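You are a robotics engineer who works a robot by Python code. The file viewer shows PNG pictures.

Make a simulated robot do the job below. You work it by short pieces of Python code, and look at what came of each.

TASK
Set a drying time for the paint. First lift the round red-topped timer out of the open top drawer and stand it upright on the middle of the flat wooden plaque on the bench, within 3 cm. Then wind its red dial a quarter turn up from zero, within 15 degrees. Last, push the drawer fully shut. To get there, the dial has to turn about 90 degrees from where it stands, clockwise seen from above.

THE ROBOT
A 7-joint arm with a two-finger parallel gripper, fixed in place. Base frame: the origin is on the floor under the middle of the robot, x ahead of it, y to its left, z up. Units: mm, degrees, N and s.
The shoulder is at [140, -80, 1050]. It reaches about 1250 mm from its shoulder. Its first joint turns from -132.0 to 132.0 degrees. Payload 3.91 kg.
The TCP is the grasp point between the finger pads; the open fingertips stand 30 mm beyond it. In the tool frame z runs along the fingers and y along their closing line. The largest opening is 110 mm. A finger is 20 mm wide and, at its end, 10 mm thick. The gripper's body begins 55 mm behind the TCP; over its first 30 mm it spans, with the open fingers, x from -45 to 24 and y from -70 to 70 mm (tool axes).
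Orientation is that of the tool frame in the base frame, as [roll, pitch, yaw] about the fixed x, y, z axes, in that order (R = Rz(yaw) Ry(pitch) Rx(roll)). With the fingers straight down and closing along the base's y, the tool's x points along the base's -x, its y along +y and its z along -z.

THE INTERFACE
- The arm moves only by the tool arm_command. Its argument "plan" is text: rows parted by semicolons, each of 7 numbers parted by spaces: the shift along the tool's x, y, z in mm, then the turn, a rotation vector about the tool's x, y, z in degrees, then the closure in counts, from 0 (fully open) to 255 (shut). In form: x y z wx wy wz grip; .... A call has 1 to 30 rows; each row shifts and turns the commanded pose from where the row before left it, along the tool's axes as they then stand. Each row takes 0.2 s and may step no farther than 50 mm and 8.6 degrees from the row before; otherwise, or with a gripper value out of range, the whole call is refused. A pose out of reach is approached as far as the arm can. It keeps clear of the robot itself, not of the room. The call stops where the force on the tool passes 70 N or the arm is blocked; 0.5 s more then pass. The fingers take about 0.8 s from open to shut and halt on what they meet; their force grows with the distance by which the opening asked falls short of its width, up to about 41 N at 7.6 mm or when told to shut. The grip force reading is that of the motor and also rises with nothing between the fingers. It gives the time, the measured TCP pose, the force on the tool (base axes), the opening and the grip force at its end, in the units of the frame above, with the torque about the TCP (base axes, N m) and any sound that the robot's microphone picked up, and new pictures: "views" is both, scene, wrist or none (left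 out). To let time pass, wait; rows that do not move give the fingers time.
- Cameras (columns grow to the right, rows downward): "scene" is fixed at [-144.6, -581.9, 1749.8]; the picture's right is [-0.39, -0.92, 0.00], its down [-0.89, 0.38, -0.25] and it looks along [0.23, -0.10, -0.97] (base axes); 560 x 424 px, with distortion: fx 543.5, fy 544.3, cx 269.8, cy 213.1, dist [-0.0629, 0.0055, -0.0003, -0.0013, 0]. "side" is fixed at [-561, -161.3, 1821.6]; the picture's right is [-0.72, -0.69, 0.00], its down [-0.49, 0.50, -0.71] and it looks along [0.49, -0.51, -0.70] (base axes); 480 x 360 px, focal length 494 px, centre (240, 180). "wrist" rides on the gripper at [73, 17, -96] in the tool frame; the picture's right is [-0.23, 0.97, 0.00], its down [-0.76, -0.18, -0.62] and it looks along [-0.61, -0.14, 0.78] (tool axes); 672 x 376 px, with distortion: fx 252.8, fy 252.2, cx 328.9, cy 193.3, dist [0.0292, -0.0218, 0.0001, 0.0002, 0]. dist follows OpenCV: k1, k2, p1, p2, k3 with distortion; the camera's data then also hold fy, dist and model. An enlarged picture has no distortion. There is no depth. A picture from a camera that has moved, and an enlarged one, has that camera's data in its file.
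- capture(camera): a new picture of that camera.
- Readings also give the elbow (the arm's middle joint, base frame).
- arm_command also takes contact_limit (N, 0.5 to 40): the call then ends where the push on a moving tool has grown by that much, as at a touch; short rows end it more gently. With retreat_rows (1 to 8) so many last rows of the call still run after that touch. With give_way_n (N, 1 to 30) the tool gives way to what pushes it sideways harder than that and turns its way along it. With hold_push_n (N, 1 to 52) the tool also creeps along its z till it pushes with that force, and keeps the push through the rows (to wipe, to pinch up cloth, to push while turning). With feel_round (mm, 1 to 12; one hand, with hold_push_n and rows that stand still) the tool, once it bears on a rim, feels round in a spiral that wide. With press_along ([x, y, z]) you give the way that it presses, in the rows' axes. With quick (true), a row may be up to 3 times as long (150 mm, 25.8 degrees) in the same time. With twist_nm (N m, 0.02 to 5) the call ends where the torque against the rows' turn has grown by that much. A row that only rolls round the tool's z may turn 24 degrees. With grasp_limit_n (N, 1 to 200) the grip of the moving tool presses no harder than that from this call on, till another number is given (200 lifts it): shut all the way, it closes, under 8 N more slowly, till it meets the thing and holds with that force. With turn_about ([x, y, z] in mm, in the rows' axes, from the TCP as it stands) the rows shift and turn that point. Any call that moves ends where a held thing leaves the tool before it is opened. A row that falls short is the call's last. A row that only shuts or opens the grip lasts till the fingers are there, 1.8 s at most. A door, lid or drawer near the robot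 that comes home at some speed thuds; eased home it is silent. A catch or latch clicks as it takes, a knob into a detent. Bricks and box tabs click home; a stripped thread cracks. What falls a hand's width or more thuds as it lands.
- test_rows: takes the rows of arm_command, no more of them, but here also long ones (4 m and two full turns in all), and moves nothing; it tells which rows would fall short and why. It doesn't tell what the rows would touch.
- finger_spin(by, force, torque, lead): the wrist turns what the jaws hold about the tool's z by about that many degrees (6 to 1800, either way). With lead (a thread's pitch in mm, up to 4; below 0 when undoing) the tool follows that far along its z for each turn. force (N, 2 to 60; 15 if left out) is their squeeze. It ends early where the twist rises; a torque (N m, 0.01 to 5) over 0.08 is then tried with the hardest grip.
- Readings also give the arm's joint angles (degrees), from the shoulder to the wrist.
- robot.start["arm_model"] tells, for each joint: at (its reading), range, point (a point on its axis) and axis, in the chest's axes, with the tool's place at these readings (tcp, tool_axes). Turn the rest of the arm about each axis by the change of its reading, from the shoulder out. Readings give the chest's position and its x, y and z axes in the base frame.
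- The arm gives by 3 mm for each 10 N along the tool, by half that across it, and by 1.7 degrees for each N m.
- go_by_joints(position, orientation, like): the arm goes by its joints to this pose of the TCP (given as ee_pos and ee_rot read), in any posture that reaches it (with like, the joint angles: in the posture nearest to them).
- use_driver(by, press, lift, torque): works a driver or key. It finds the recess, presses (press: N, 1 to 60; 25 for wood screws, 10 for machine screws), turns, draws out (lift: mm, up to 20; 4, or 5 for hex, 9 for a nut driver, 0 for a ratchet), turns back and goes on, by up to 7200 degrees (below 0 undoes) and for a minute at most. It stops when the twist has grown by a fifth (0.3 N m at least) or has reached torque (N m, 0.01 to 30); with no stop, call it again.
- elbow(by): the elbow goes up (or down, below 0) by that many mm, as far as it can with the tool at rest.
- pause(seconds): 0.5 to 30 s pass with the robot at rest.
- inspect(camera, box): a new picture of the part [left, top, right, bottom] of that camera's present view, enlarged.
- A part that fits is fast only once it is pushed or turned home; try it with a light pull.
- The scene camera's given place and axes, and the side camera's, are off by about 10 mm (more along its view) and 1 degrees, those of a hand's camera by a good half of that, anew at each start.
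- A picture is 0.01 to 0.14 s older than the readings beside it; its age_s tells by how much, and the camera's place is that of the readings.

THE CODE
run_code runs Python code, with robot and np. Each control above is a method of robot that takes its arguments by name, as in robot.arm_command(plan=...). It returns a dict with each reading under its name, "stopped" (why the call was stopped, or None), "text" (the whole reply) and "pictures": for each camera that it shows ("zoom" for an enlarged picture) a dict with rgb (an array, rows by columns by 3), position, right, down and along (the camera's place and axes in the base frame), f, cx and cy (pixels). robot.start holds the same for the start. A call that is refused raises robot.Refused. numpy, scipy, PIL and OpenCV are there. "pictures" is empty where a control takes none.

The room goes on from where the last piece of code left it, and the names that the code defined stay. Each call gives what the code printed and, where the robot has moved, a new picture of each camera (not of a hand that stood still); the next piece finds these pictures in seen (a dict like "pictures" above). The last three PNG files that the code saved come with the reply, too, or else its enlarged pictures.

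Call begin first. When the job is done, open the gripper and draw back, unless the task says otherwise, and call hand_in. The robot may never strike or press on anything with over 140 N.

Request:
begin()

```text
The code runs in /workdir/runs/start0.
clock: 0.0
ee_pos: [30.6, -559.2, 1114.7]
ee_rot: [-180.0, -0.1, -179.9]
force: [0.0, -0.6, -0.1]
wrist_torque: [0.01, 0.0, 0.01]
opening: 110.2
grip_force: 0.2
joint angles: [98.4, 2.4, -4.5, 125.0, 0.2, 52.7, -103.1]
elbow: [126.6, -145.1, 1586.8]
chest position: [139.9, -0.3, 1049.7]
chest axes: [[1.0, -0.0001, 0.0], [0.0001, 1.0, 0.0001], [0.0, -0.0001, 1.0]]
at 0 s; pictures: scene, wrist, side
```

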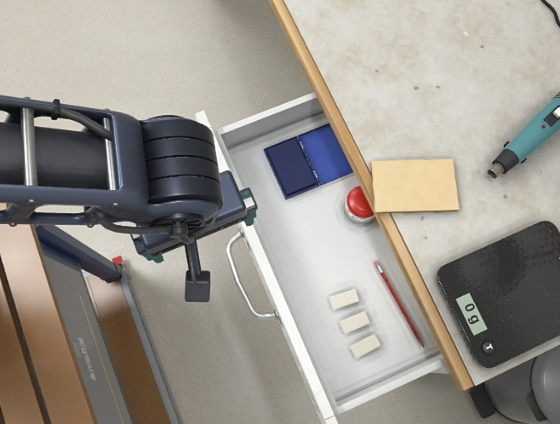

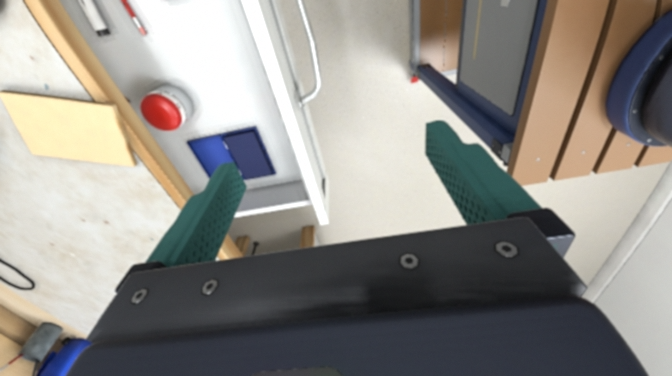

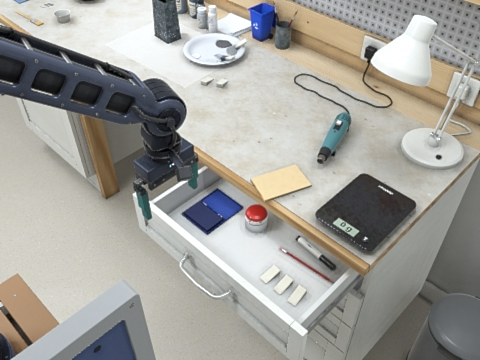

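```python
import numpy as np, cv2
from PIL import Image
print(robot.start.keys())
for k,v in robot.start['pictures'].items():
    print(k,{a:b for a,b in v.items() if a!='rgb'})
print(robot.start['arm_model'])
a=robot.inspect(camera='scene',box=[320,140,470,250])
b=robot.inspect(camera='side',box=[220,150,330,240])
c=robot.inspect(camera='wrist',box=[100,50,240,160])
for r in (a,b,c):
    print(r['text']); print({a:b for a,b in r['pictures']['zoom'].items() if a!='rgb'}, r['pictures']['zoom']['rgb'].shape)
```

```text
dict_keys(['stopped', 'text', 'clock', 'ee_pos', 'ee_rot', 'force', 'wrist_torque', 'opening', 'grip_force', 'joint angles', 'elbow', 'chest position', 'chest axes', 'pictures', 'arm_model'])
scene {'position': array([-144.6, -581.9, 1749.8]), 'right': array([-0.3886, -0.9214,  0.    ]), 'down': array([-0.891 ,  0.3757, -0.2549]), 'along': array([ 0.2349, -0.0991, -0.967 ]), 'f': 543.5, 'cx': 269.8, 'cy': 213.1, 'fy': 544.3, 'dist': array([-0.0629,  0.0055, -0.0003, -0.0013,  0.    ]), 'model': 'radial', 'age_s': 0.045}
wrist {'position': array([ -41.2, -541.9, 1211.6]), 'right': array([0.2262, 0.9741, 0.001 ]), 'down': array([ 0.7618, -0.1775,  0.623 ]), 'along': array([ 0.607 , -0.1402, -0.7823]), 'f': 252.8, 'cx': 328.9, 'cy': 193.3, 'fy': 252.2, 'dist': array([ 0.0292, -0.0218,  0.0001,  0.0002,  0.    ]), 'model': 'radial', 'age_s': 0.049}
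side {'position': array([-561. , -161.3, 1821.6]), 'right': array([-0.721, -0.693,  0.   ]), 'down': array([-0.4852,  0.5048, -0.714 ]), 'along': array([ 0.4948, -0.5147, -0.7002]), 'f': 494.5, 'cx': 240.0, 'cy': 180.0, 'age_s': 0.027}
{'at': [98.38, 2.38, -4.55, 124.97, 0.24, 52.66, -103.07], 'range': [[-129.0, 129.0], [-84.0, 118.0], [-147.0, 147.0], [2.0, 147.0], [-164.0, 164.0], [-115.0, 115.0], [-172.0, 172.0]], 'point': [[0.0, -79.9, -169.8], [0.0, -79.9, 0.2], [-1.0, -86.6, 162.3], [-13.2, -145.5, 538.7], [-47.9, -295.6, 477.2], [-108.9, -558.5, 271.3], [-108.9, -558.5, 201.3]], 'axis': [[0.0, -0.0001, -1.0], [0.9893, -0.1457, 0.0], [-0.0061, -0.041, 0.9991], [0.9747, -0.2236, -0.0033], [-0.1797, -0.7745, -0.6065], [0.9741, -0.226, 0.0], [0.0001, 0.0, -1.0]], 'slides': [False, False, False, False, False, False, False], 'tcp': [-108.9, -558.5, 66.3], 'tool_axes': [[-1.0, -0.0001, -0.0001], [-0.0001, 1.0, 0.0], [0.0001, 0.0, -1.0]]}
3.68 times; it has an f, cx and cy of its own
{'position': array([-144.6, -581.9, 1749.8]), 'right': array([-0.3886, -0.9214,  0.    ]), 'down': array([-0.891 ,  0.3757, -0.2549]), 'along': array([ 0.2349, -0.0991, -0.967 ]), 'f': 1999.5, 'cx': -184.9, 'cy': 277.0, 'age_s': 0.045} (420, 560, 3)
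4.00 times; it has an f, cx and cy of its own
{'position': array([-561. , -161.3, 1821.6]), 'right': array([-0.721, -0.693,  0.   ]), 'down': array([-0.4852,  0.5048, -0.714 ]), 'along': array([ 0.4948, -0.5147, -0.7002]), 'f': 1978.2, 'cx': 100.0, 'cy': 120.0, 'age_s': 0.027} (360, 480, 3)
3.43 times; it has an f, cx and cy of its own
{'position': array([ -41.2, -541.9, 1211.6]), 'right': array([0.2262, 0.9741, 0.001 ]), 'down': array([ 0.7618, -0.1775,  0.623 ]), 'along': array([ 0.607 , -0.1402, -0.7823]), 'f': 867.9, 'cx': 878.4, 'cy': 490.9, 'age_s': 0.049} (378, 672, 3)
at 0 s; pictures: 002_zoom.png, 003_zoom.png, 004_zoom.png
```

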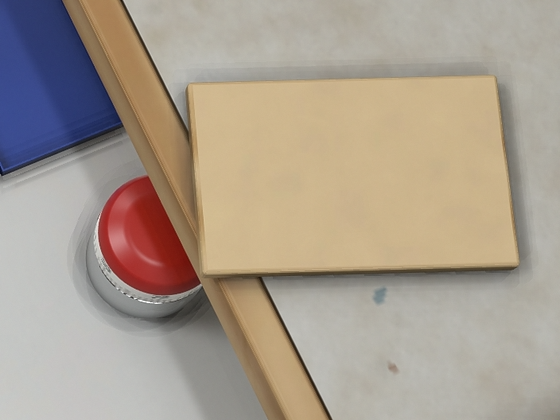

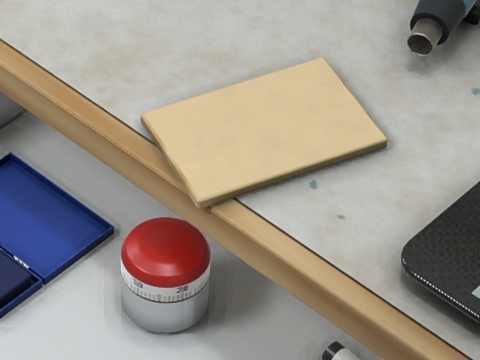

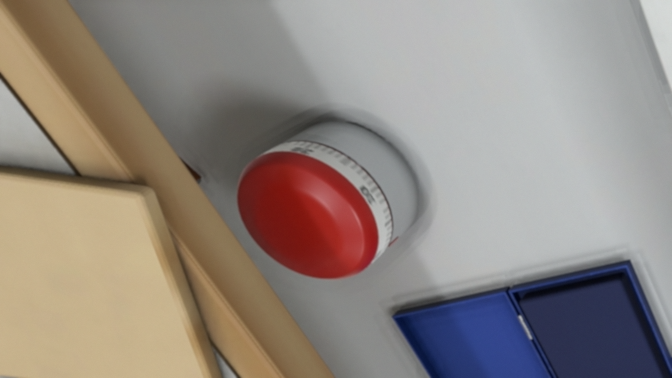

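```python
from scipy.spatial.transform import Rotation as Rot
def ray(p,u,v):
    fx=p['f']; fy=p.get('fy',fx)
    if 'dist' in p and p['dist'] is not None:
        K=np.array([[fx,0,p['cx']],[0,fy,p['cy']],[0,0,1.]])
        x,y=cv2.undistortPoints(np.array([[[u,v]]],float),K,np.array(p['dist'],float))[0,0]
    else:
        x=(u-p['cx'])/fx;y=(v-p['cy'])/fy
    d=np.array(p['right'])*x+np.array(p['down'])*y+np.array(p['along'])
    return np.array(p['position'],float),d/np.linalg.norm(d)
def tri(*obs):
    A=np.zeros((3,3));b=np.zeros(3);rs=[]
    for p,u,v in obs:
        o,d=ray(p,u,v);M=np.eye(3)-np.outer(d,d);A+=M;b+=M@o;rs.append((o,M))
    X=np.linalg.solve(A,b)
    return X.round(1),[round(float(np.linalg.norm(M@(X-o))),1) for o,M in rs]
def onz(p,u,v,z):
    o,d=ray(p,u,v);return (o+d*(z-o[2])/d[2]).round(1)
def proj(p,X):
    X=np.atleast_2d(np.array(X,float))-p['position']
    c=np.stack([X@p['right'],X@p['down'],X@p['along']],1)
    fx=p['f']; fy=p.get('fy',fx)
    K=np.array([[fx,0,p['cx']],[0,fy,p['cy']],[0,0,1.]])
    d=np.array(p['dist'],float) if p.get('dist') is not None else np.zeros(5)
    return cv2.projectPoints(c,np.zeros(3),np.zeros(3),K,d)[0][:,0]
A=a['pictures']['zoom'];B=b['pictures']['zoom'];C=c['pictures']['zoom']
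S0=robot.start['pictures']
print('plaque')
print(tri((A,189,84),(B,141,114)))
print(tri((A,495,76),(B,323,58)))
print(tri((A,518,264),(B,387,140)))
print(tri((A,203,271),(B,197,201),(C,153,188)))
print('timer top',tri((A,148,232),(B,165,245),(C,300,215)))
print('timer top',tri((B,165,245),(C,300,215)))
def save(p,name,s=2):
    im=Image.fromarray(p['rgb']);im.resize((im.width*s,im.height*s),Image.LANCZOS).save(name)
save(S0['scene'],'s.png');save(S0['side'],'d.png');save(S0['wrist'],'w.png')
```

```text
plaque
(array([  78.2, -862.1,  897.2]), [2.6, 2.6])
(array([  29.2, -994.7,  890.9]), [2.6, 2.6])
(array([ -53.3, -961.8,  891.4]), [2.0, 2.0])
(array([   3.7, -834. ,  885.8]), [4.0, 4.2, 4.9])
timer top (array([  41.5, -842. ,  809.9]), [4.8, 7.2, 4.9])
timer top (array([  53.2, -865.4,  781.1]), [1.5, 1.5])
at 0 s; pictures: s.png, d.png, w.png
```

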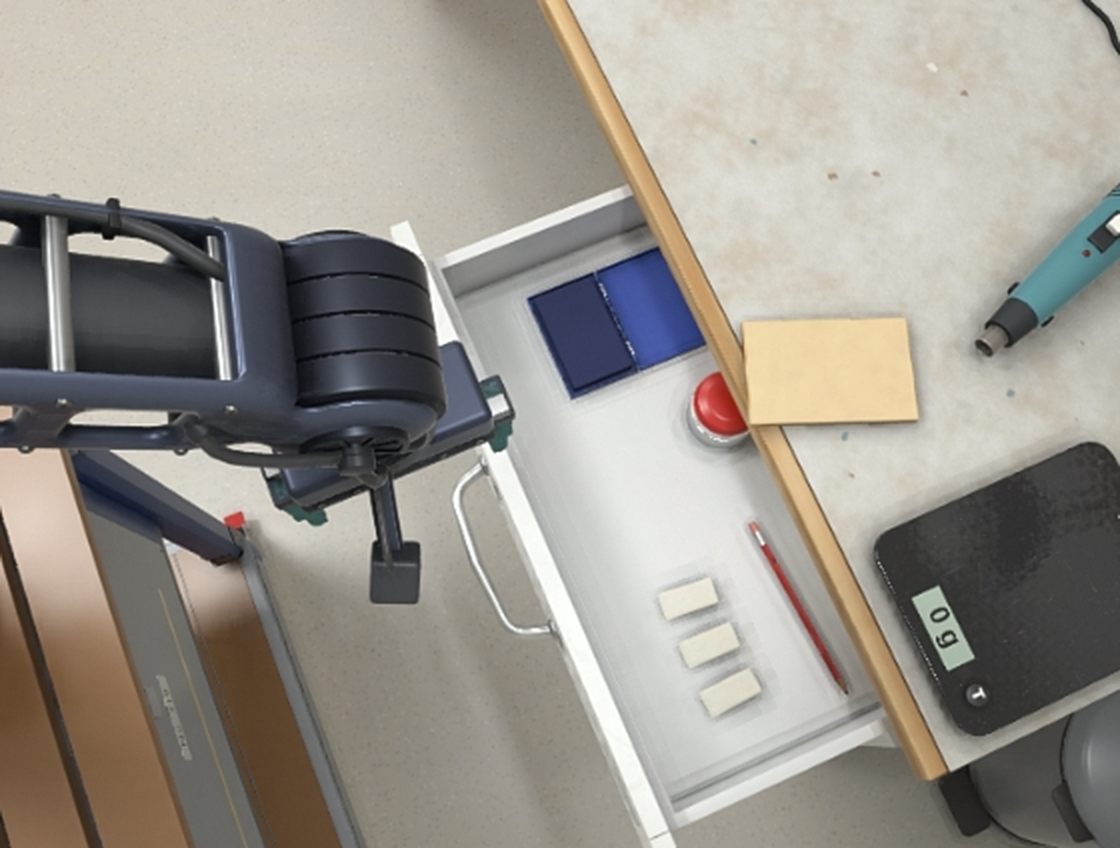

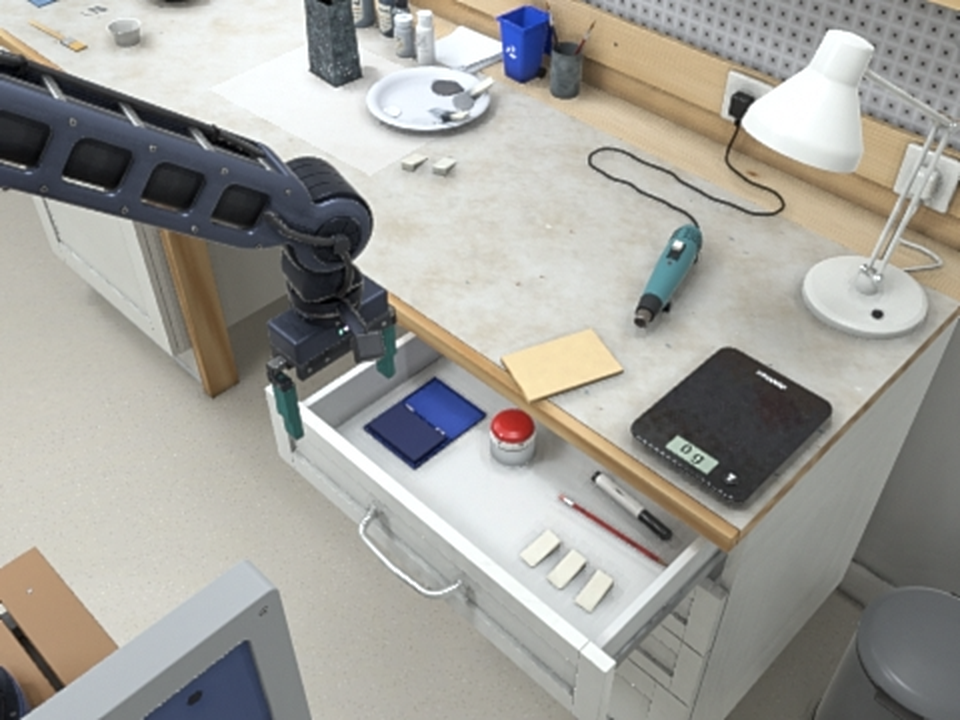

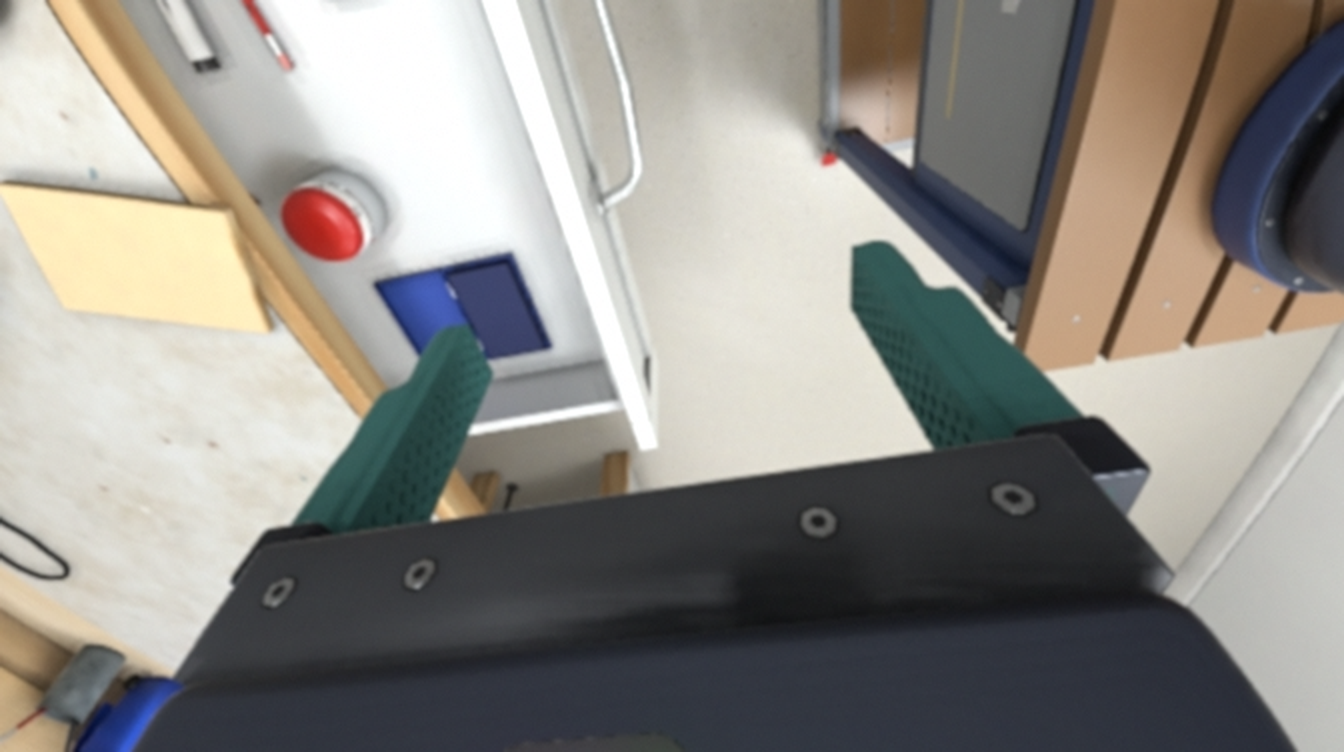

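```python
state={'r':robot.start,'grip':0}
def RM(rpy): return Rot.from_euler('xyz',rpy,degrees=True)
def cur():
    r=state['r'];return np.array(r['ee_pos'],float),RM(r['ee_rot'])
def rows_to(pos,R,grip=None,step=30,astep=7,frm=None):
    p0,R0=frm if frm else cur()
    g=state['grip'] if grip is None else grip
    pos=np.array(pos,float)
    rv=(R0.inv()*R).as_rotvec(degrees=True)
    n=int(max(1,np.ceil(np.linalg.norm(pos-p0)/step),np.ceil(np.linalg.norm(rv)/astep)))
    rows=[];Rc=R0
    for i in range(n):
        d=Rc.inv().apply((pos-p0)/n)
        rows.append(list(d)+list(rv/n)+[g])
        Rc=Rc*Rot.from_rotvec(rv/n,degrees=True)
    return rows
def fmt(rows): return '; '.join(' '.join('%.3f'%x for x in r[:6])+' %d'%r[6] for r in rows)
def show(r):
    print({k:r.get(k) for k in ['stopped','clock','ee_pos','ee_rot','force','wrist_torque','opening','grip_force','joint angles']})
    for l in r['text'].split('\n'):
        if any(w in l.lower() for w in ['sound','heard','short','click','thud']): print('  >>',l)
def cmd(rows,**kw):
    r=robot.arm_command(plan=fmt(rows),**kw);state['r']=r;state['grip']=rows[-1][6];show(r);return r
def go(pos,R=None,grip=None,step=30,astep=7,**kw):
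    if R is None: R=cur()[1]
    rows=rows_to(pos,R,grip,step,astep)
    while len(rows)>30:
        r=cmd(rows[:30],**kw);rows=rows[30:]
        if r['stopped']: return r
    return cmd(rows,**kw)
def DOWN(yaw,tilt=0):
    # tilt>0: fingers lean toward -y (toward the bench)
    return Rot.from_euler('x',-tilt,degrees=True)*RM([180,0,yaw])
print(DOWN(90,20).as_matrix().round(2))
print(robot.test_rows(plan=fmt(rows_to([40,-700,1020],DOWN(90))))['text'])
r=go([40,-700,1020],DOWN(90))
W1=robot.capture(camera='wrist')['pictures']['wrist']
save(W1,'w1.png')
```

```text
[[ 0.    1.    0.  ]
 [ 0.94 -0.   -0.34]
 [-0.34  0.   -0.94]]
every row is in reach
{'stopped': None, 'clock': 3.1, 'ee_pos': [41.1, -699.9, 1021.2], 'ee_rot': [179.9, -0.3, 90.0], 'force': [0.1, 0.7, -0.2], 'wrist_torque': [0.01, 0.0, -0.01], 'opening': 110.2, 'grip_force': 0.0, 'joint angles': [87.2, 21.8, -14.3, 112.4, 7.2, 46.9, -15.4]}
at 3 s; pictures: scene, wrist, side, w1.png
```

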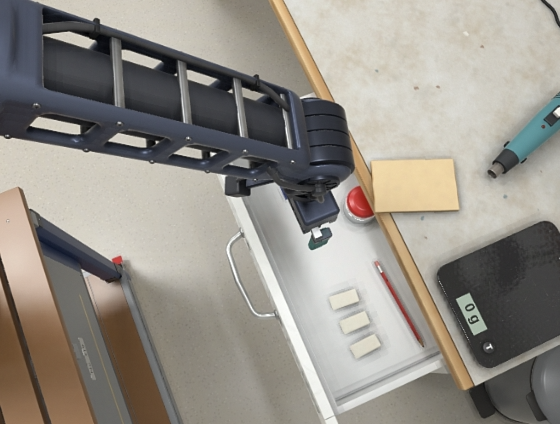

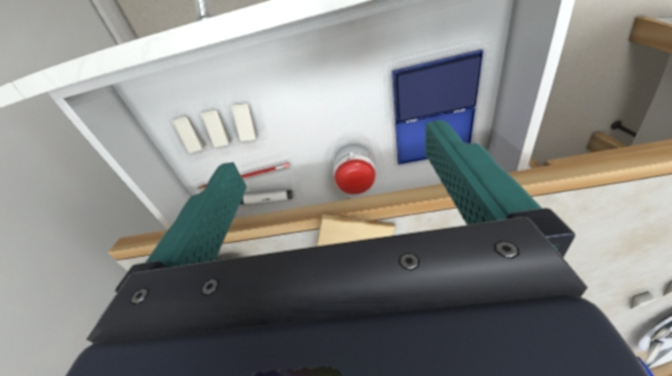

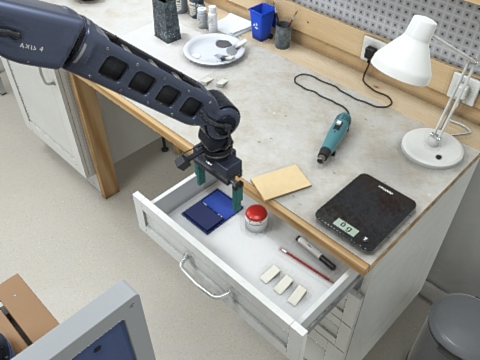

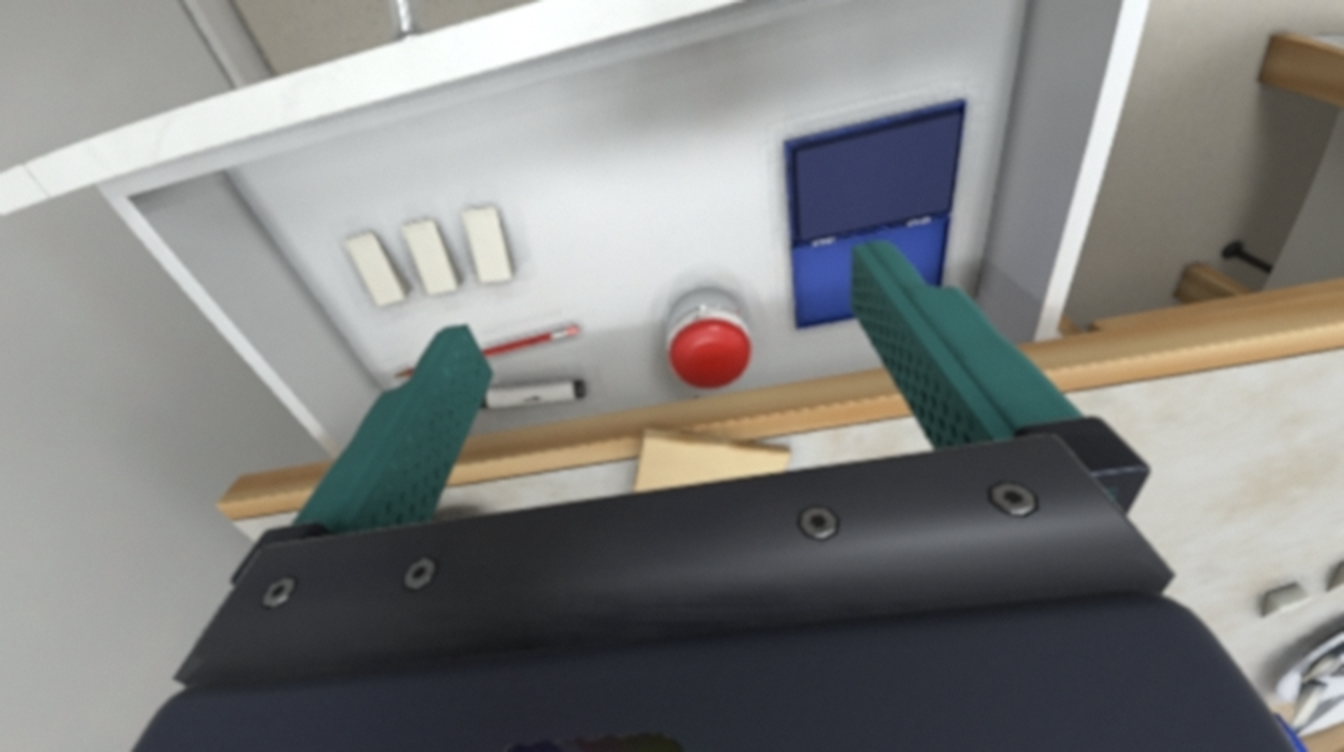

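```python
def zoom(cam,box):
    return robot.inspect(camera=cam,box=[int(x) for x in box])['pictures']['zoom']
Z1=zoom('wrist',[290,120,424,240]);save(Z1,'z1.png',1)
r=go([40,-850,1080],DOWN(90))
W2=robot.capture(camera='wrist')['pictures']['wrist'];save(W2,'w2.png')
r=go([40,-720,940],DOWN(90,20))
W3=robot.capture(camera='wrist')['pictures']['wrist'];save(W3,'w3.png')
```

```text
{'stopped': None, 'clock': 4.9, 'ee_pos': [39.8, -849.0, 1081.3], 'ee_rot': [180.0, 0.1, 90.0], 'force': [0.3, 0.3, 0.0], 'wrist_torque': [0.05, 0.0, 0.01], 'opening': 110.2, 'grip_force': 0.0, 'joint angles': [87.4, 31.8, -14.6, 87.9, 8.6, 61.3, -13.9]}
{'stopped': None, 'clock': 6.9, 'ee_pos': [40.5, -722.4, 938.6], 'ee_rot': [-179.9, 20.2, 90.1], 'force': [-0.1, -0.4, 0.4], 'wrist_torque': [0.0, 0.03, 0.0], 'opening': 110.2, 'grip_force': 0.1, 'joint angles': [96.3, 24.8, -4.0, 121.7, 20.0, 14.4, -28.4]}
at 7 s; pictures: scene, wrist, side, z1.png, w2.png, w3.png
```

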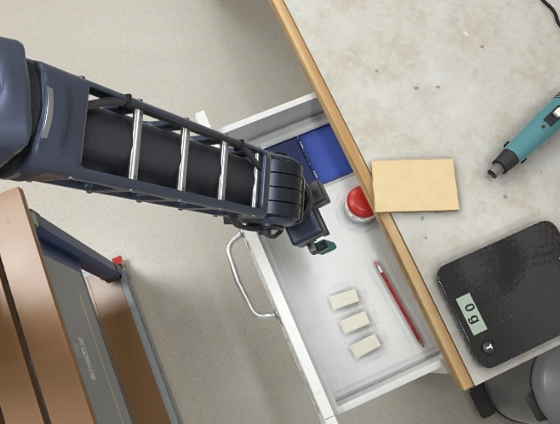

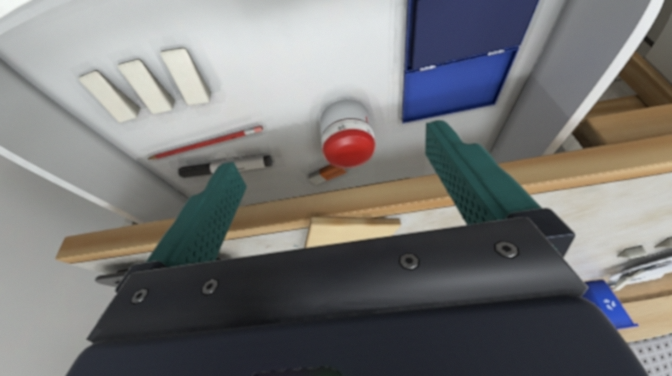

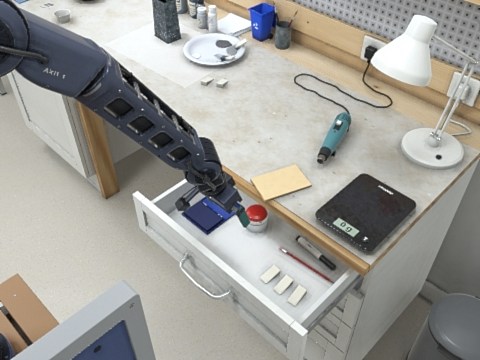

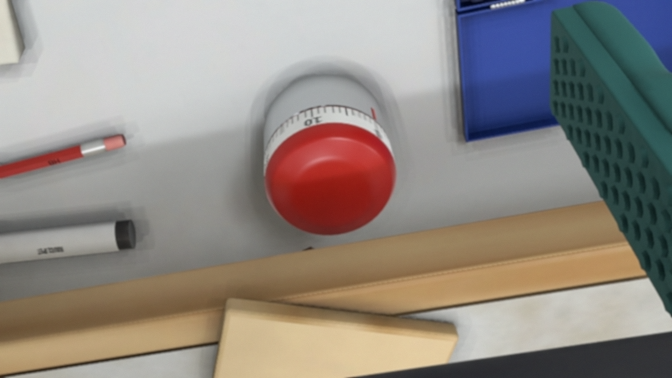

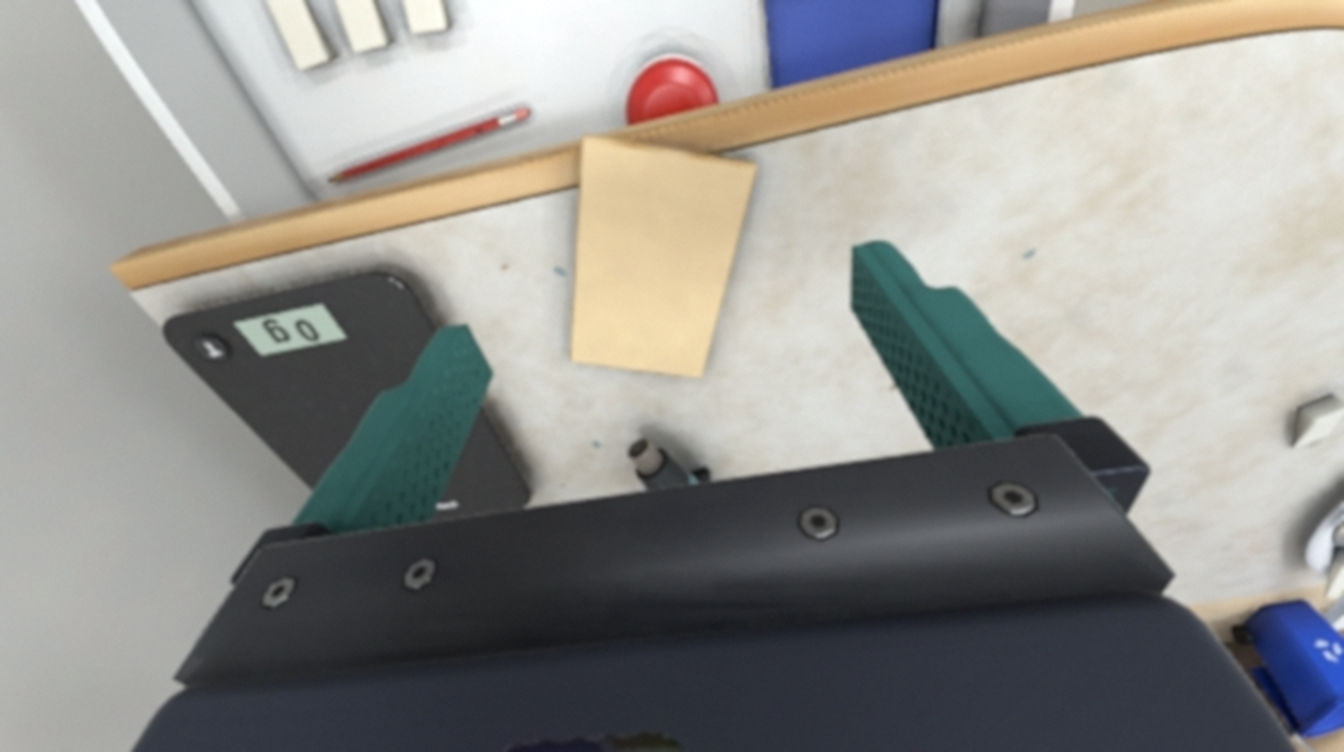

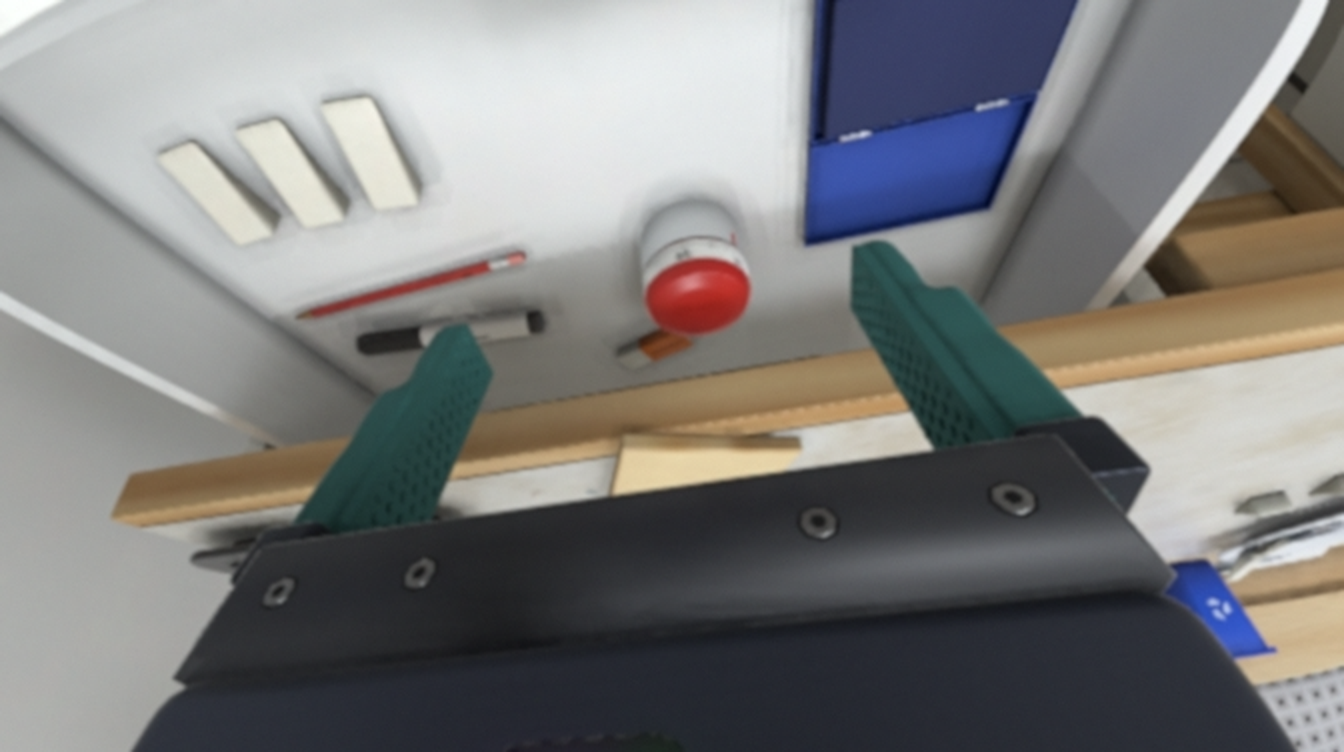

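```python
from scipy.optimize import least_squares
Z3=zoom('wrist',[290,80,410,200]);save(Z3,'z3.png',2)
views={'W0':(S0['wrist'],'w'),'W1':(W1,'w'),'W2':(W2,'w'),'W3':(W3,'w'),'S':(S0['scene'],'s'),'D':(S0['side'],'d'),'A':(A,'s'),'B':(B,'d'),'C':(C,'w'),'Z1':(Z1,'w')}
h=lambda u,v:((u+.5)/2-.5,(v+.5)/2-.5)
obs=[]
def add(v,half=True,**k):
    for n,uv in k.items(): obs.append((v,n,h(*uv) if half else uv))
add('W0',P1=(232,210),P2=(271,330),P3=(66,308),B1=(376,284),B2=(513,254),B3=(551,348),E=(289,68),SP=(93,173))
add('W1',P1=(645,431),P2=(790,451),B1=(797,329),B2=(785,141),B3=(966,99),E=(579,330),BC=(219,507),DF=(130,198))
add('W2',P1=(583,139),P2=(757,164),P3=(702,377),P4=(571,360),E=(529,113),T=(329,181),SP=(560,271),BC=(110,267))
add('W3',P1=(622,440),P2=(801,447),B1=(805,245),B4=(992,208),E=(525,258),T=(296,317),BC=(112,517))
add('S',B2=(571,399),B3=(527,298),E=(753,523),T=(846,695),BC=(925,780))
add('D',B1=(486,414),B2=(414,467),B3=(364,428),B4=(437,378),E=(560,497),BC=(738,540))
add('A',False,P1=(203,271),P2=(189,84),P3=(495,76),P4=(518,264),SP=(380,296))
add('B',False,P1=(197,201),P2=(141,114),P3=(323,58),P4=(387,140),SP=(314,184))
obs=[o for o in obs if o[1]!='DF']
def corr(p,x):
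    M=np.stack([p['right'],p['down'],p['along']],1)
    q=dict(p);q['position']=np.array(p['position'])+M@x[:3]
    M2=M@Rot.from_rotvec(x[3:],degrees=True).as_matrix()
    q['right'],q['down'],q['along']=M2.T
    return q
def BA():
    names=sorted({o[1] for o in obs})
    X0=np.array([tri(*[(views[v][0],*uv) for v,n,uv in obs if n==m])[0] for m in names])
    def res(x):
        cs={'w':x[:6],'s':x[6:12],'d':x[12:18]};X=x[18:].reshape(-1,3);out=[]
        vv={v:corr(p,cs[k]) for v,(p,k) in views.items()}
        for v,n,uv in obs:
            p=vv[v];sg=0.7 if p['f']<600 else 2.0
            out+=list((proj(p,X[names.index(n)])[0]-uv)/sg)
        out+=list(x[:3]/3.5)+list(x[3:6]/.4)+list(x[6:9]/8)+list(x[9:12]/.7)+list(x[12:15]/8)+list(x[15:18]/.7)
        return np.array(out)
    s=least_squares(res,np.r_[np.zeros(18),X0.ravel()],loss='soft_l1')
    x=s.x;print(x[:18].reshape(3,6).round(2),np.sqrt(np.mean(s.fun**2)))
    return {'w':x[:6],'s':x[6:12],'d':x[12:18]},dict(zip(names,x[18:].reshape(-1,3).round(1)))
CS,PT=BA()
for k,v in PT.items():print(k,v)
```

```text
[[ 0.28 -0.26 -5.46 -0.1   0.06 -0.4 ]
 [-2.87  0.51 -3.98  0.4  -0.17 -0.29]
 [-0.37  3.79 -0.96  0.5  -0.53 -0.21]] 0.7218188713697463
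B1 [ 118.6 -860.1  768.3]
B2 [ 117.1 -716.7  772.7]
B3 [ 224.5 -717.9  771.8]
B4 [ 236.4 -872.9  756.5]
BC [-300.3 -832.2  895.9]
E [ -56.  -827.   762.3]
P1 [   4.8 -824.4  901.7]
P2 [  86.9 -856.2  904.6]
P3 [  36.8 -985.3  905.9]
P4 [ -45.6 -953.1  905.4]
SP [ -33.6 -893.4  898.4]
T [-230.4 -838.2  760.6]
at 7 s; pictures: z3.png
```

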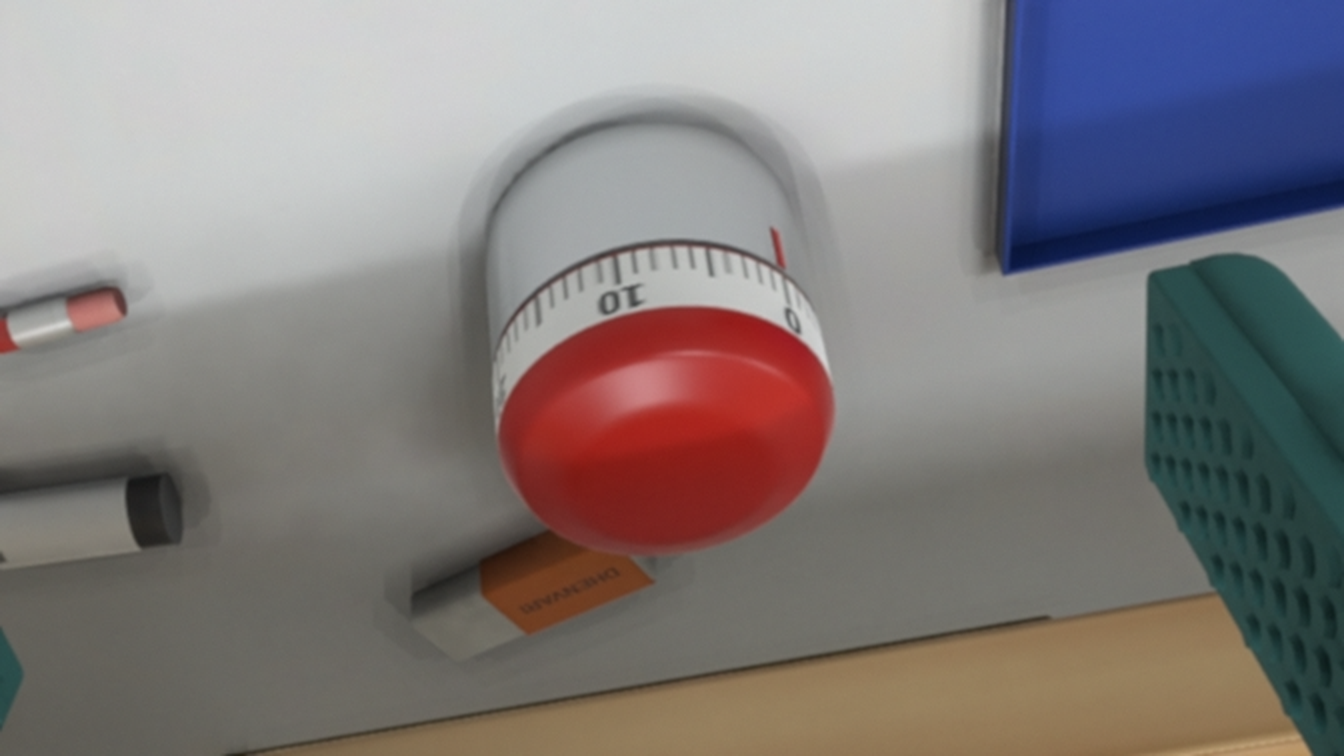

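```python
cw=lambda p:corr(p,CS['w']); cs_=lambda p:corr(p,CS['s']); cd=lambda p:corr(p,CS['d'])
H=lambda L:[h(*x) for x in L]
circ=[(cw(Z3),0,H([(495,215),(530,165),(580,133),(650,118),(720,132)])),
(cw(Z3),1,H([(497,350),(540,292),(600,255),(670,241),(740,253),(790,280)])),
(cw(Z3),2,H([(505,410),(550,352),(620,318),(700,306),(770,322),(815,360)])),
(cw(Z1),1,[(268,148),(290,117),(325,104),(360,112),(378,124)]),(cw(Z1),2,[(270,160),(295,132),(330,123),(365,130),(388,150)]),
(cw(C),1,[(280,143),(310,141),(345,154),(375,183),(392,220)]),(cw(C),2,[(270,152),(300,153),(335,170),(365,200),(379,235)]),
(cd(B),1,[(122,277),(140,296),(165,302),(190,297),(208,280)]),(cd(B),2,[(122,258),(138,279),(165,288),(192,281),(209,262)]),(cd(B),0,[(124,311),(140,326),(165,333),(190,328),(207,312)]),
(cs_(A),1,[(97,265),(120,292),(155,303),(185,298)]),(cs_(A),2,[(100,245),(120,280),(160,295),(195,287)])]
def onz_(p,u,v,z):
    o,d=ray(p,u,v);return (o+d*(z-o[2])/d[2])
def rs(x):
    return [np.linalg.norm(onz_(p,*uv,x[3+k])[:2]-x[:2])-x[2] for p,k,L in circ for uv in L]
s=least_squares(rs,[45,-840,30,757,790,800]);print(s.x.round(1),np.std(s.fun)); print(s.fun.round(1))
TX=s.x
print('mark',onz(cw(Z3),*h(781,262),TX[4]))
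# bench edge
for p,L in [(cw(W2),[(110,267),(400,190),(900,80)]),(cs_(S0['scene']),[(540,0),(640,210),(921,775)])]:
    print([onz(p,*h(*uv),893) for uv in L])
# drawer front
sc=cs_(S0['scene']);sd=cd(S0['side']);w0=cw(S0['wrist']);w1=cw(W1)
print('front +x inner',tri((sc,*h(408,222)),(w0,*h(638,449))))
print('front +x outer',tri((sc,*h(390,228)),(w0,*h(657,446)),(sd,*h(265,388))))
print('handle post +x',tri((sc,*h(483,465)),(w0,*h(603,207)),(sd,*h(374,511))))
print('handle post -x',tri((sc,*h(555,628)),(sd,*h(462,583))))
print('inner corner',tri((w1,*h(130,198)),(sc,*h(672,812)),(sd,*h(595,638))))
print('edge under', [ (onz(cw(Z3),*h(800,655),z)) for z in (870,860,850)])
```

```text
[  47.6 -841.3   31.   762.7  795.   810.7] 0.6701130325255029
[-1.1 -0.4  0.2  0.5  0.1 -0.7 -0.8  0.2  0.6  0.2  0.4 -1.  -0.4 -0.
  0.7  0.6 -0.1 -0.8  0.4  0.8 -0.5 -0.4 -0.3  0.5 -0.1 -0.5 -0.7 -0.3
 -0.7 -0.6 -1.2 -0.1 -0.7 -0.7 -1.  -0.5  0.4  0.1 -0.  -0.2 -0.1  0.1
 -0.6 -0.4  0.9 -0.2 -0.5 -0.4 -0.7  0.1  0.7  0.9  1.4  1.5  1.   1.2
  0.   1.4  1.1  0.8]
mark [  73.5 -820.6  795. ]
[array([-304.5, -832.6,  893. ]), array([-104.8, -830.5,  893. ]), array([ 160.4, -836.6,  893. ])]
[array([ 449.2, -824. ,  893. ]), array([ 217.8, -822. ,  893. ]), array([-295.6, -830.6,  893. ])]
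front +x inner (array([ 292.4, -635.1,  874.6]), [2.7, 2.7])
front +x outer (array([ 294.5, -617.6,  873.6]), [1.6, 2.4, 1.4])
handle post +x (array([  81.7, -616. ,  803.9]), [1.6, 2.3, 0.8])
handle post -x (array([ -77.3, -618.5,  805. ]), [0.7, 0.7])
inner corner (array([-249.4, -650.4,  838.2]), [3.2, 3.3, 4.6])
edge under [array([  64.5, -830.2,  870. ]), array([  64.9, -846. ,  860. ]), array([  65.4, -861.8,  850. ])]
at 7 s; pictures: none, as the robot has not moved
```

```python
r=go([20,-660,1000],DOWN(90,10))
r=go([0,-540,980],DOWN(90))
W4=robot.capture(camera='wrist')['pictures']['wrist'];save(W4,'w4.png')
r=go([0,-510,900],DOWN(90,15))
W5=robot.capture(camera='wrist')['pictures']['wrist'];save(W5,'w5.png')
```

```text
{'stopped': None, 'clock': 8.1, 'ee_pos': [19.1, -659.3, 1000.0], 'ee_rot': [179.7, 10.1, 89.5], 'force': [-0.5, -0.1, 0.9], 'wrist_torque': [-0.02, 0.01, 0.0], 'opening': 110.2, 'grip_force': 0.1, 'joint angles': [91.7, 17.3, -12.5, 122.7, 12.0, 31.3, -22.7]}
{'stopped': None, 'clock': 9.7, 'ee_pos': [-0.4, -538.2, 982.7], 'ee_rot': [-179.7, 0.2, 90.1], 'force': [-1.0, 0.1, 0.7], 'wrist_torque': [-0.03, -0.01, 0.01], 'opening': 110.2, 'grip_force': 0.1, 'joint angles': [91.3, 12.3, -17.1, 133.0, 6.1, 35.2, -23.1]}
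{'stopped': None, 'clock': 11.1, 'ee_pos': [-0.5, -511.4, 897.2], 'ee_rot': [179.9, 14.4, 90.2], 'force': [0.6, 0.9, 1.4], 'wrist_torque': [-0.02, 0.0, 0.02], 'opening': 110.2, 'grip_force': 0.0, 'joint angles': [113.8, 17.0, 3.7, 144.0, 36.9, 6.8, -56.8]}
at 11 s; pictures: scene, wrist, side, w4.png, w5.png
```

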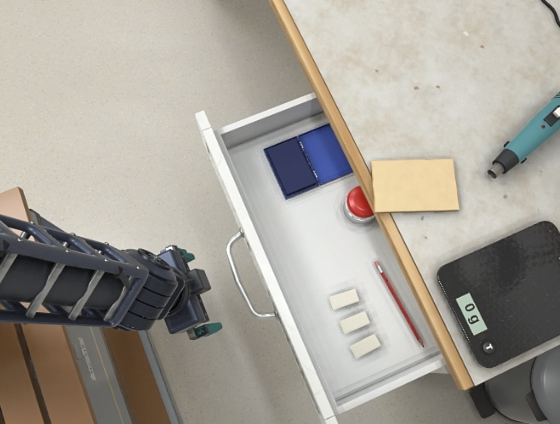

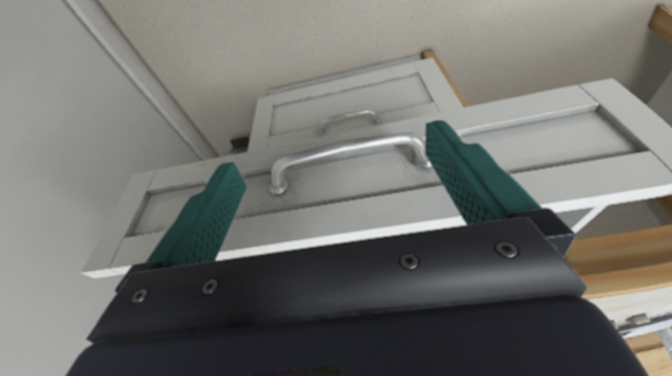

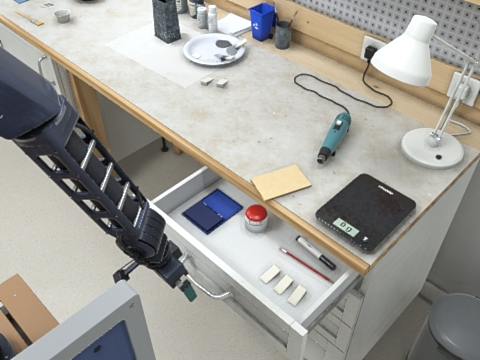

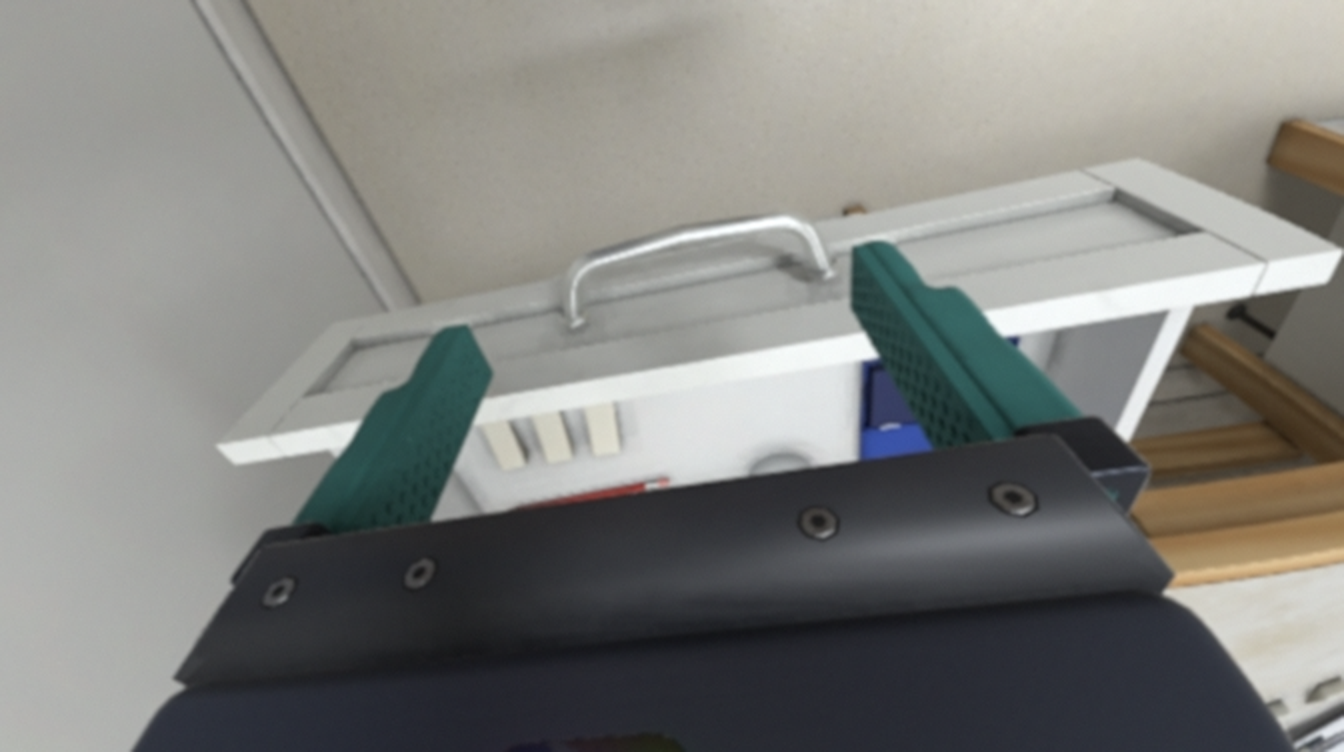

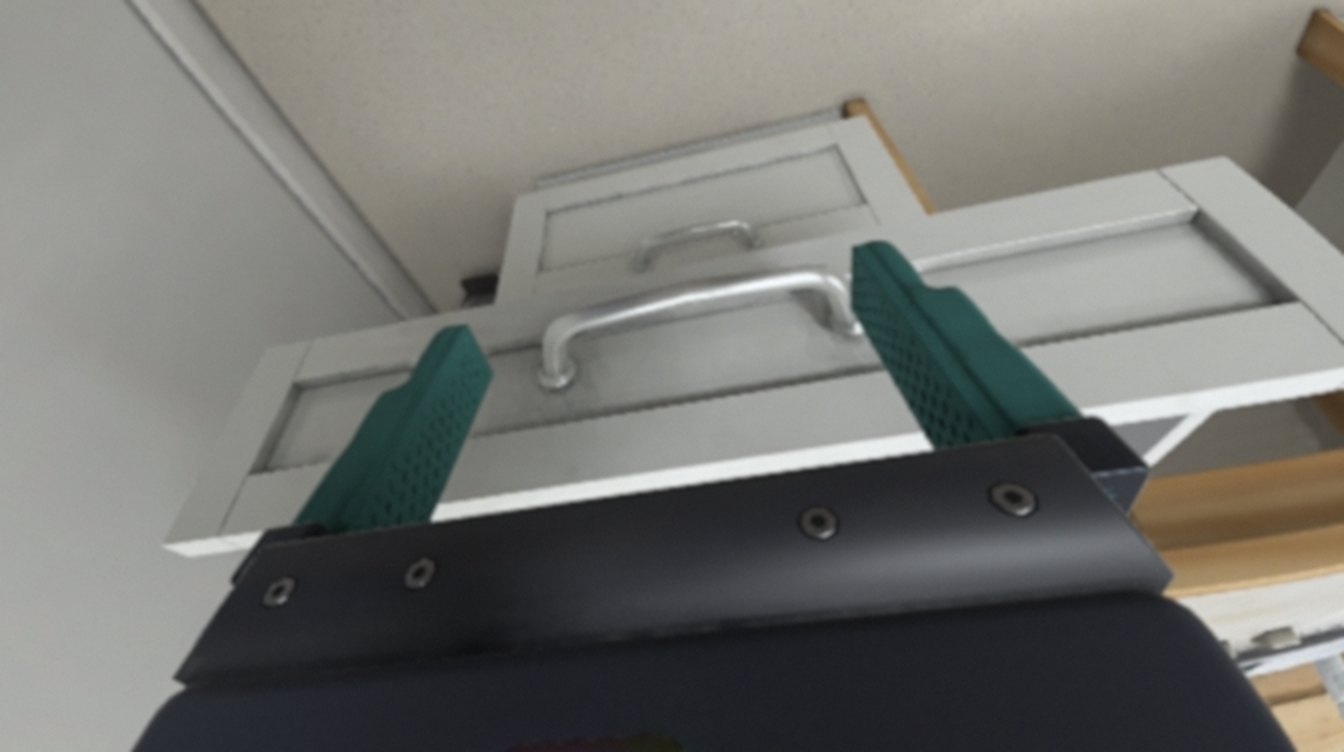

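```python
views['W4']=(W4,'w');views['W5']=(W5,'w')
add('W4',F1=(217,446),F1i=(237,464),F2=(1343,251),F1b=(335,322),F2b=(1139,158),H1=(576,323),H2=(822,272))
add('W5',F1=(163,545),F1i=(190,557),F1b=(267,348),F2b=(1226,156),H1=(556,377))
add('W0',F2=(657,446),H2=(603,207))
add('S',F2=(390,228),H2=(483,465),H1=(555,628))
add('D',F2=(265,388),H2=(374,511),H1=(462,583))
CS,PT=BA()
for k,v in PT.items():print(k,v)
s=least_squares(rs,TX)
sc=cs_(S0['scene']);sd=cd(S0['side'])
for z in (790,800,810):
    print(z,onz(cw(W4),*h(690,235),z),onz(cw(W5),*h(690,297),z),onz(sc,*h(478,566),z),onz(sd,*h(392,568),z))
```

```text
[[ 1.64  1.11 -5.59 -0.02 -0.1  -0.38]
 [-3.66 -1.3  -4.55  0.4  -0.09 -0.04]
 [-1.7   4.86 -5.25  0.56 -0.48 -0.41]] 0.7560378803610421
B1 [ 118.7 -860.6  769. ]
B2 [ 118.1 -718.1  770.8]
B3 [ 227.5 -720.4  766.9]
B4 [ 235.5 -872.   758.9]
BC [-300.2 -832.2  897. ]
E [ -55.9 -827.5  762.8]
F1 [-293.9 -619.8  864.5]
F1b [-289.7 -616.3  727.2]
F1i [-290.9 -634.3  866.6]
F2 [ 300.2 -618.5  867.8]
F2b [ 296.6 -616.6  733.3]
H1 [ -75.4 -619.7  798.2]
H2 [  83.2 -616.7  800.2]
P1 [   5.2 -825.1  902.5]
P2 [  87.3 -857.1  905.3]
P3 [  36.8 -986.3  906.5]
P4 [ -45.5 -953.8  906. ]
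SP [ -33.5 -894.2  898.8]
T [-230.  -838.   761.9]
790 [   9.3 -580.8  790. ] [   5.9 -587.9  790. ] [   1.6 -578.2  790. ] [   6.5 -579.3  790. ]
800 [   9.7 -576.7  800. ] [   6.6 -578.6  800. ] [ 1.000e-01 -5.782e+02  8.000e+02] [   1.  -575.2  800. ]
810 [  10.  -572.7  810. ] [   7.2 -569.2  810. ] [  -1.4 -578.2  810. ] [  -4.6 -571.1  810. ]
at 11 s; pictures: none, as the robot has not moved
```

```python
Rh=DOWN(180,10);ax=Rh.apply([0,0,1])
bar=np.array([2,-577,800.])
r=go([0,-545,950],DOWN(90,5))
print(robot.test_rows(plan=fmt(rows_to(bar-ax*110,Rh,176)))['text'])
r=go(bar-ax*110,Rh,176)
r=go(bar-ax*55,Rh,176,contact_limit=6)
W6=robot.capture(camera='wrist')['pictures']['wrist'];save(W6,'w6.png')
print(robot.test_rows(plan=fmt(rows_to(bar-ax*16+[0,90,0],Rh,176)))['text'])
```

```text
{'stopped': None, 'clock': 12.4, 'ee_pos': [1.7, -546.2, 951.9], 'ee_rot': [179.7, 5.2, 89.9], 'force': [0.2, -0.6, 0.5], 'wrist_torque': [0.03, 0.0, -0.03], 'opening': 110.2, 'grip_force': 0.0, 'joint angles': [90.9, 14.7, -18.0, 135.3, 14.4, 26.5, -30.8]}
every row is in reach
{'stopped': None, 'clock': 15.5, 'ee_pos': [1.2, -554.4, 907.3], 'ee_rot': [-169.7, -0.4, -179.8], 'force': [0.3, 0.5, -0.6], 'wrist_torque': [0.02, 0.0, -0.02], 'opening': 34.3, 'grip_force': 0.2, 'joint angles': [115.4, 19.0, 8.7, 137.3, 0.3, 14.0, -108.0]}
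{'stopped': None, 'clock': 18.2, 'ee_pos': [1.7, -563.8, 853.9], 'ee_rot': [-170.1, 0.0, -179.8], 'force': [-0.5, -0.2, -0.2], 'wrist_torque': [-0.01, -0.02, 0.01], 'opening': 34.3, 'grip_force': 0.1, 'joint angles': [113.3, 25.8, 7.0, 136.5, -0.8, 8.5, -106.7]}
every row is in reach
at 18 s; pictures: scene, wrist, side, w6.png
```

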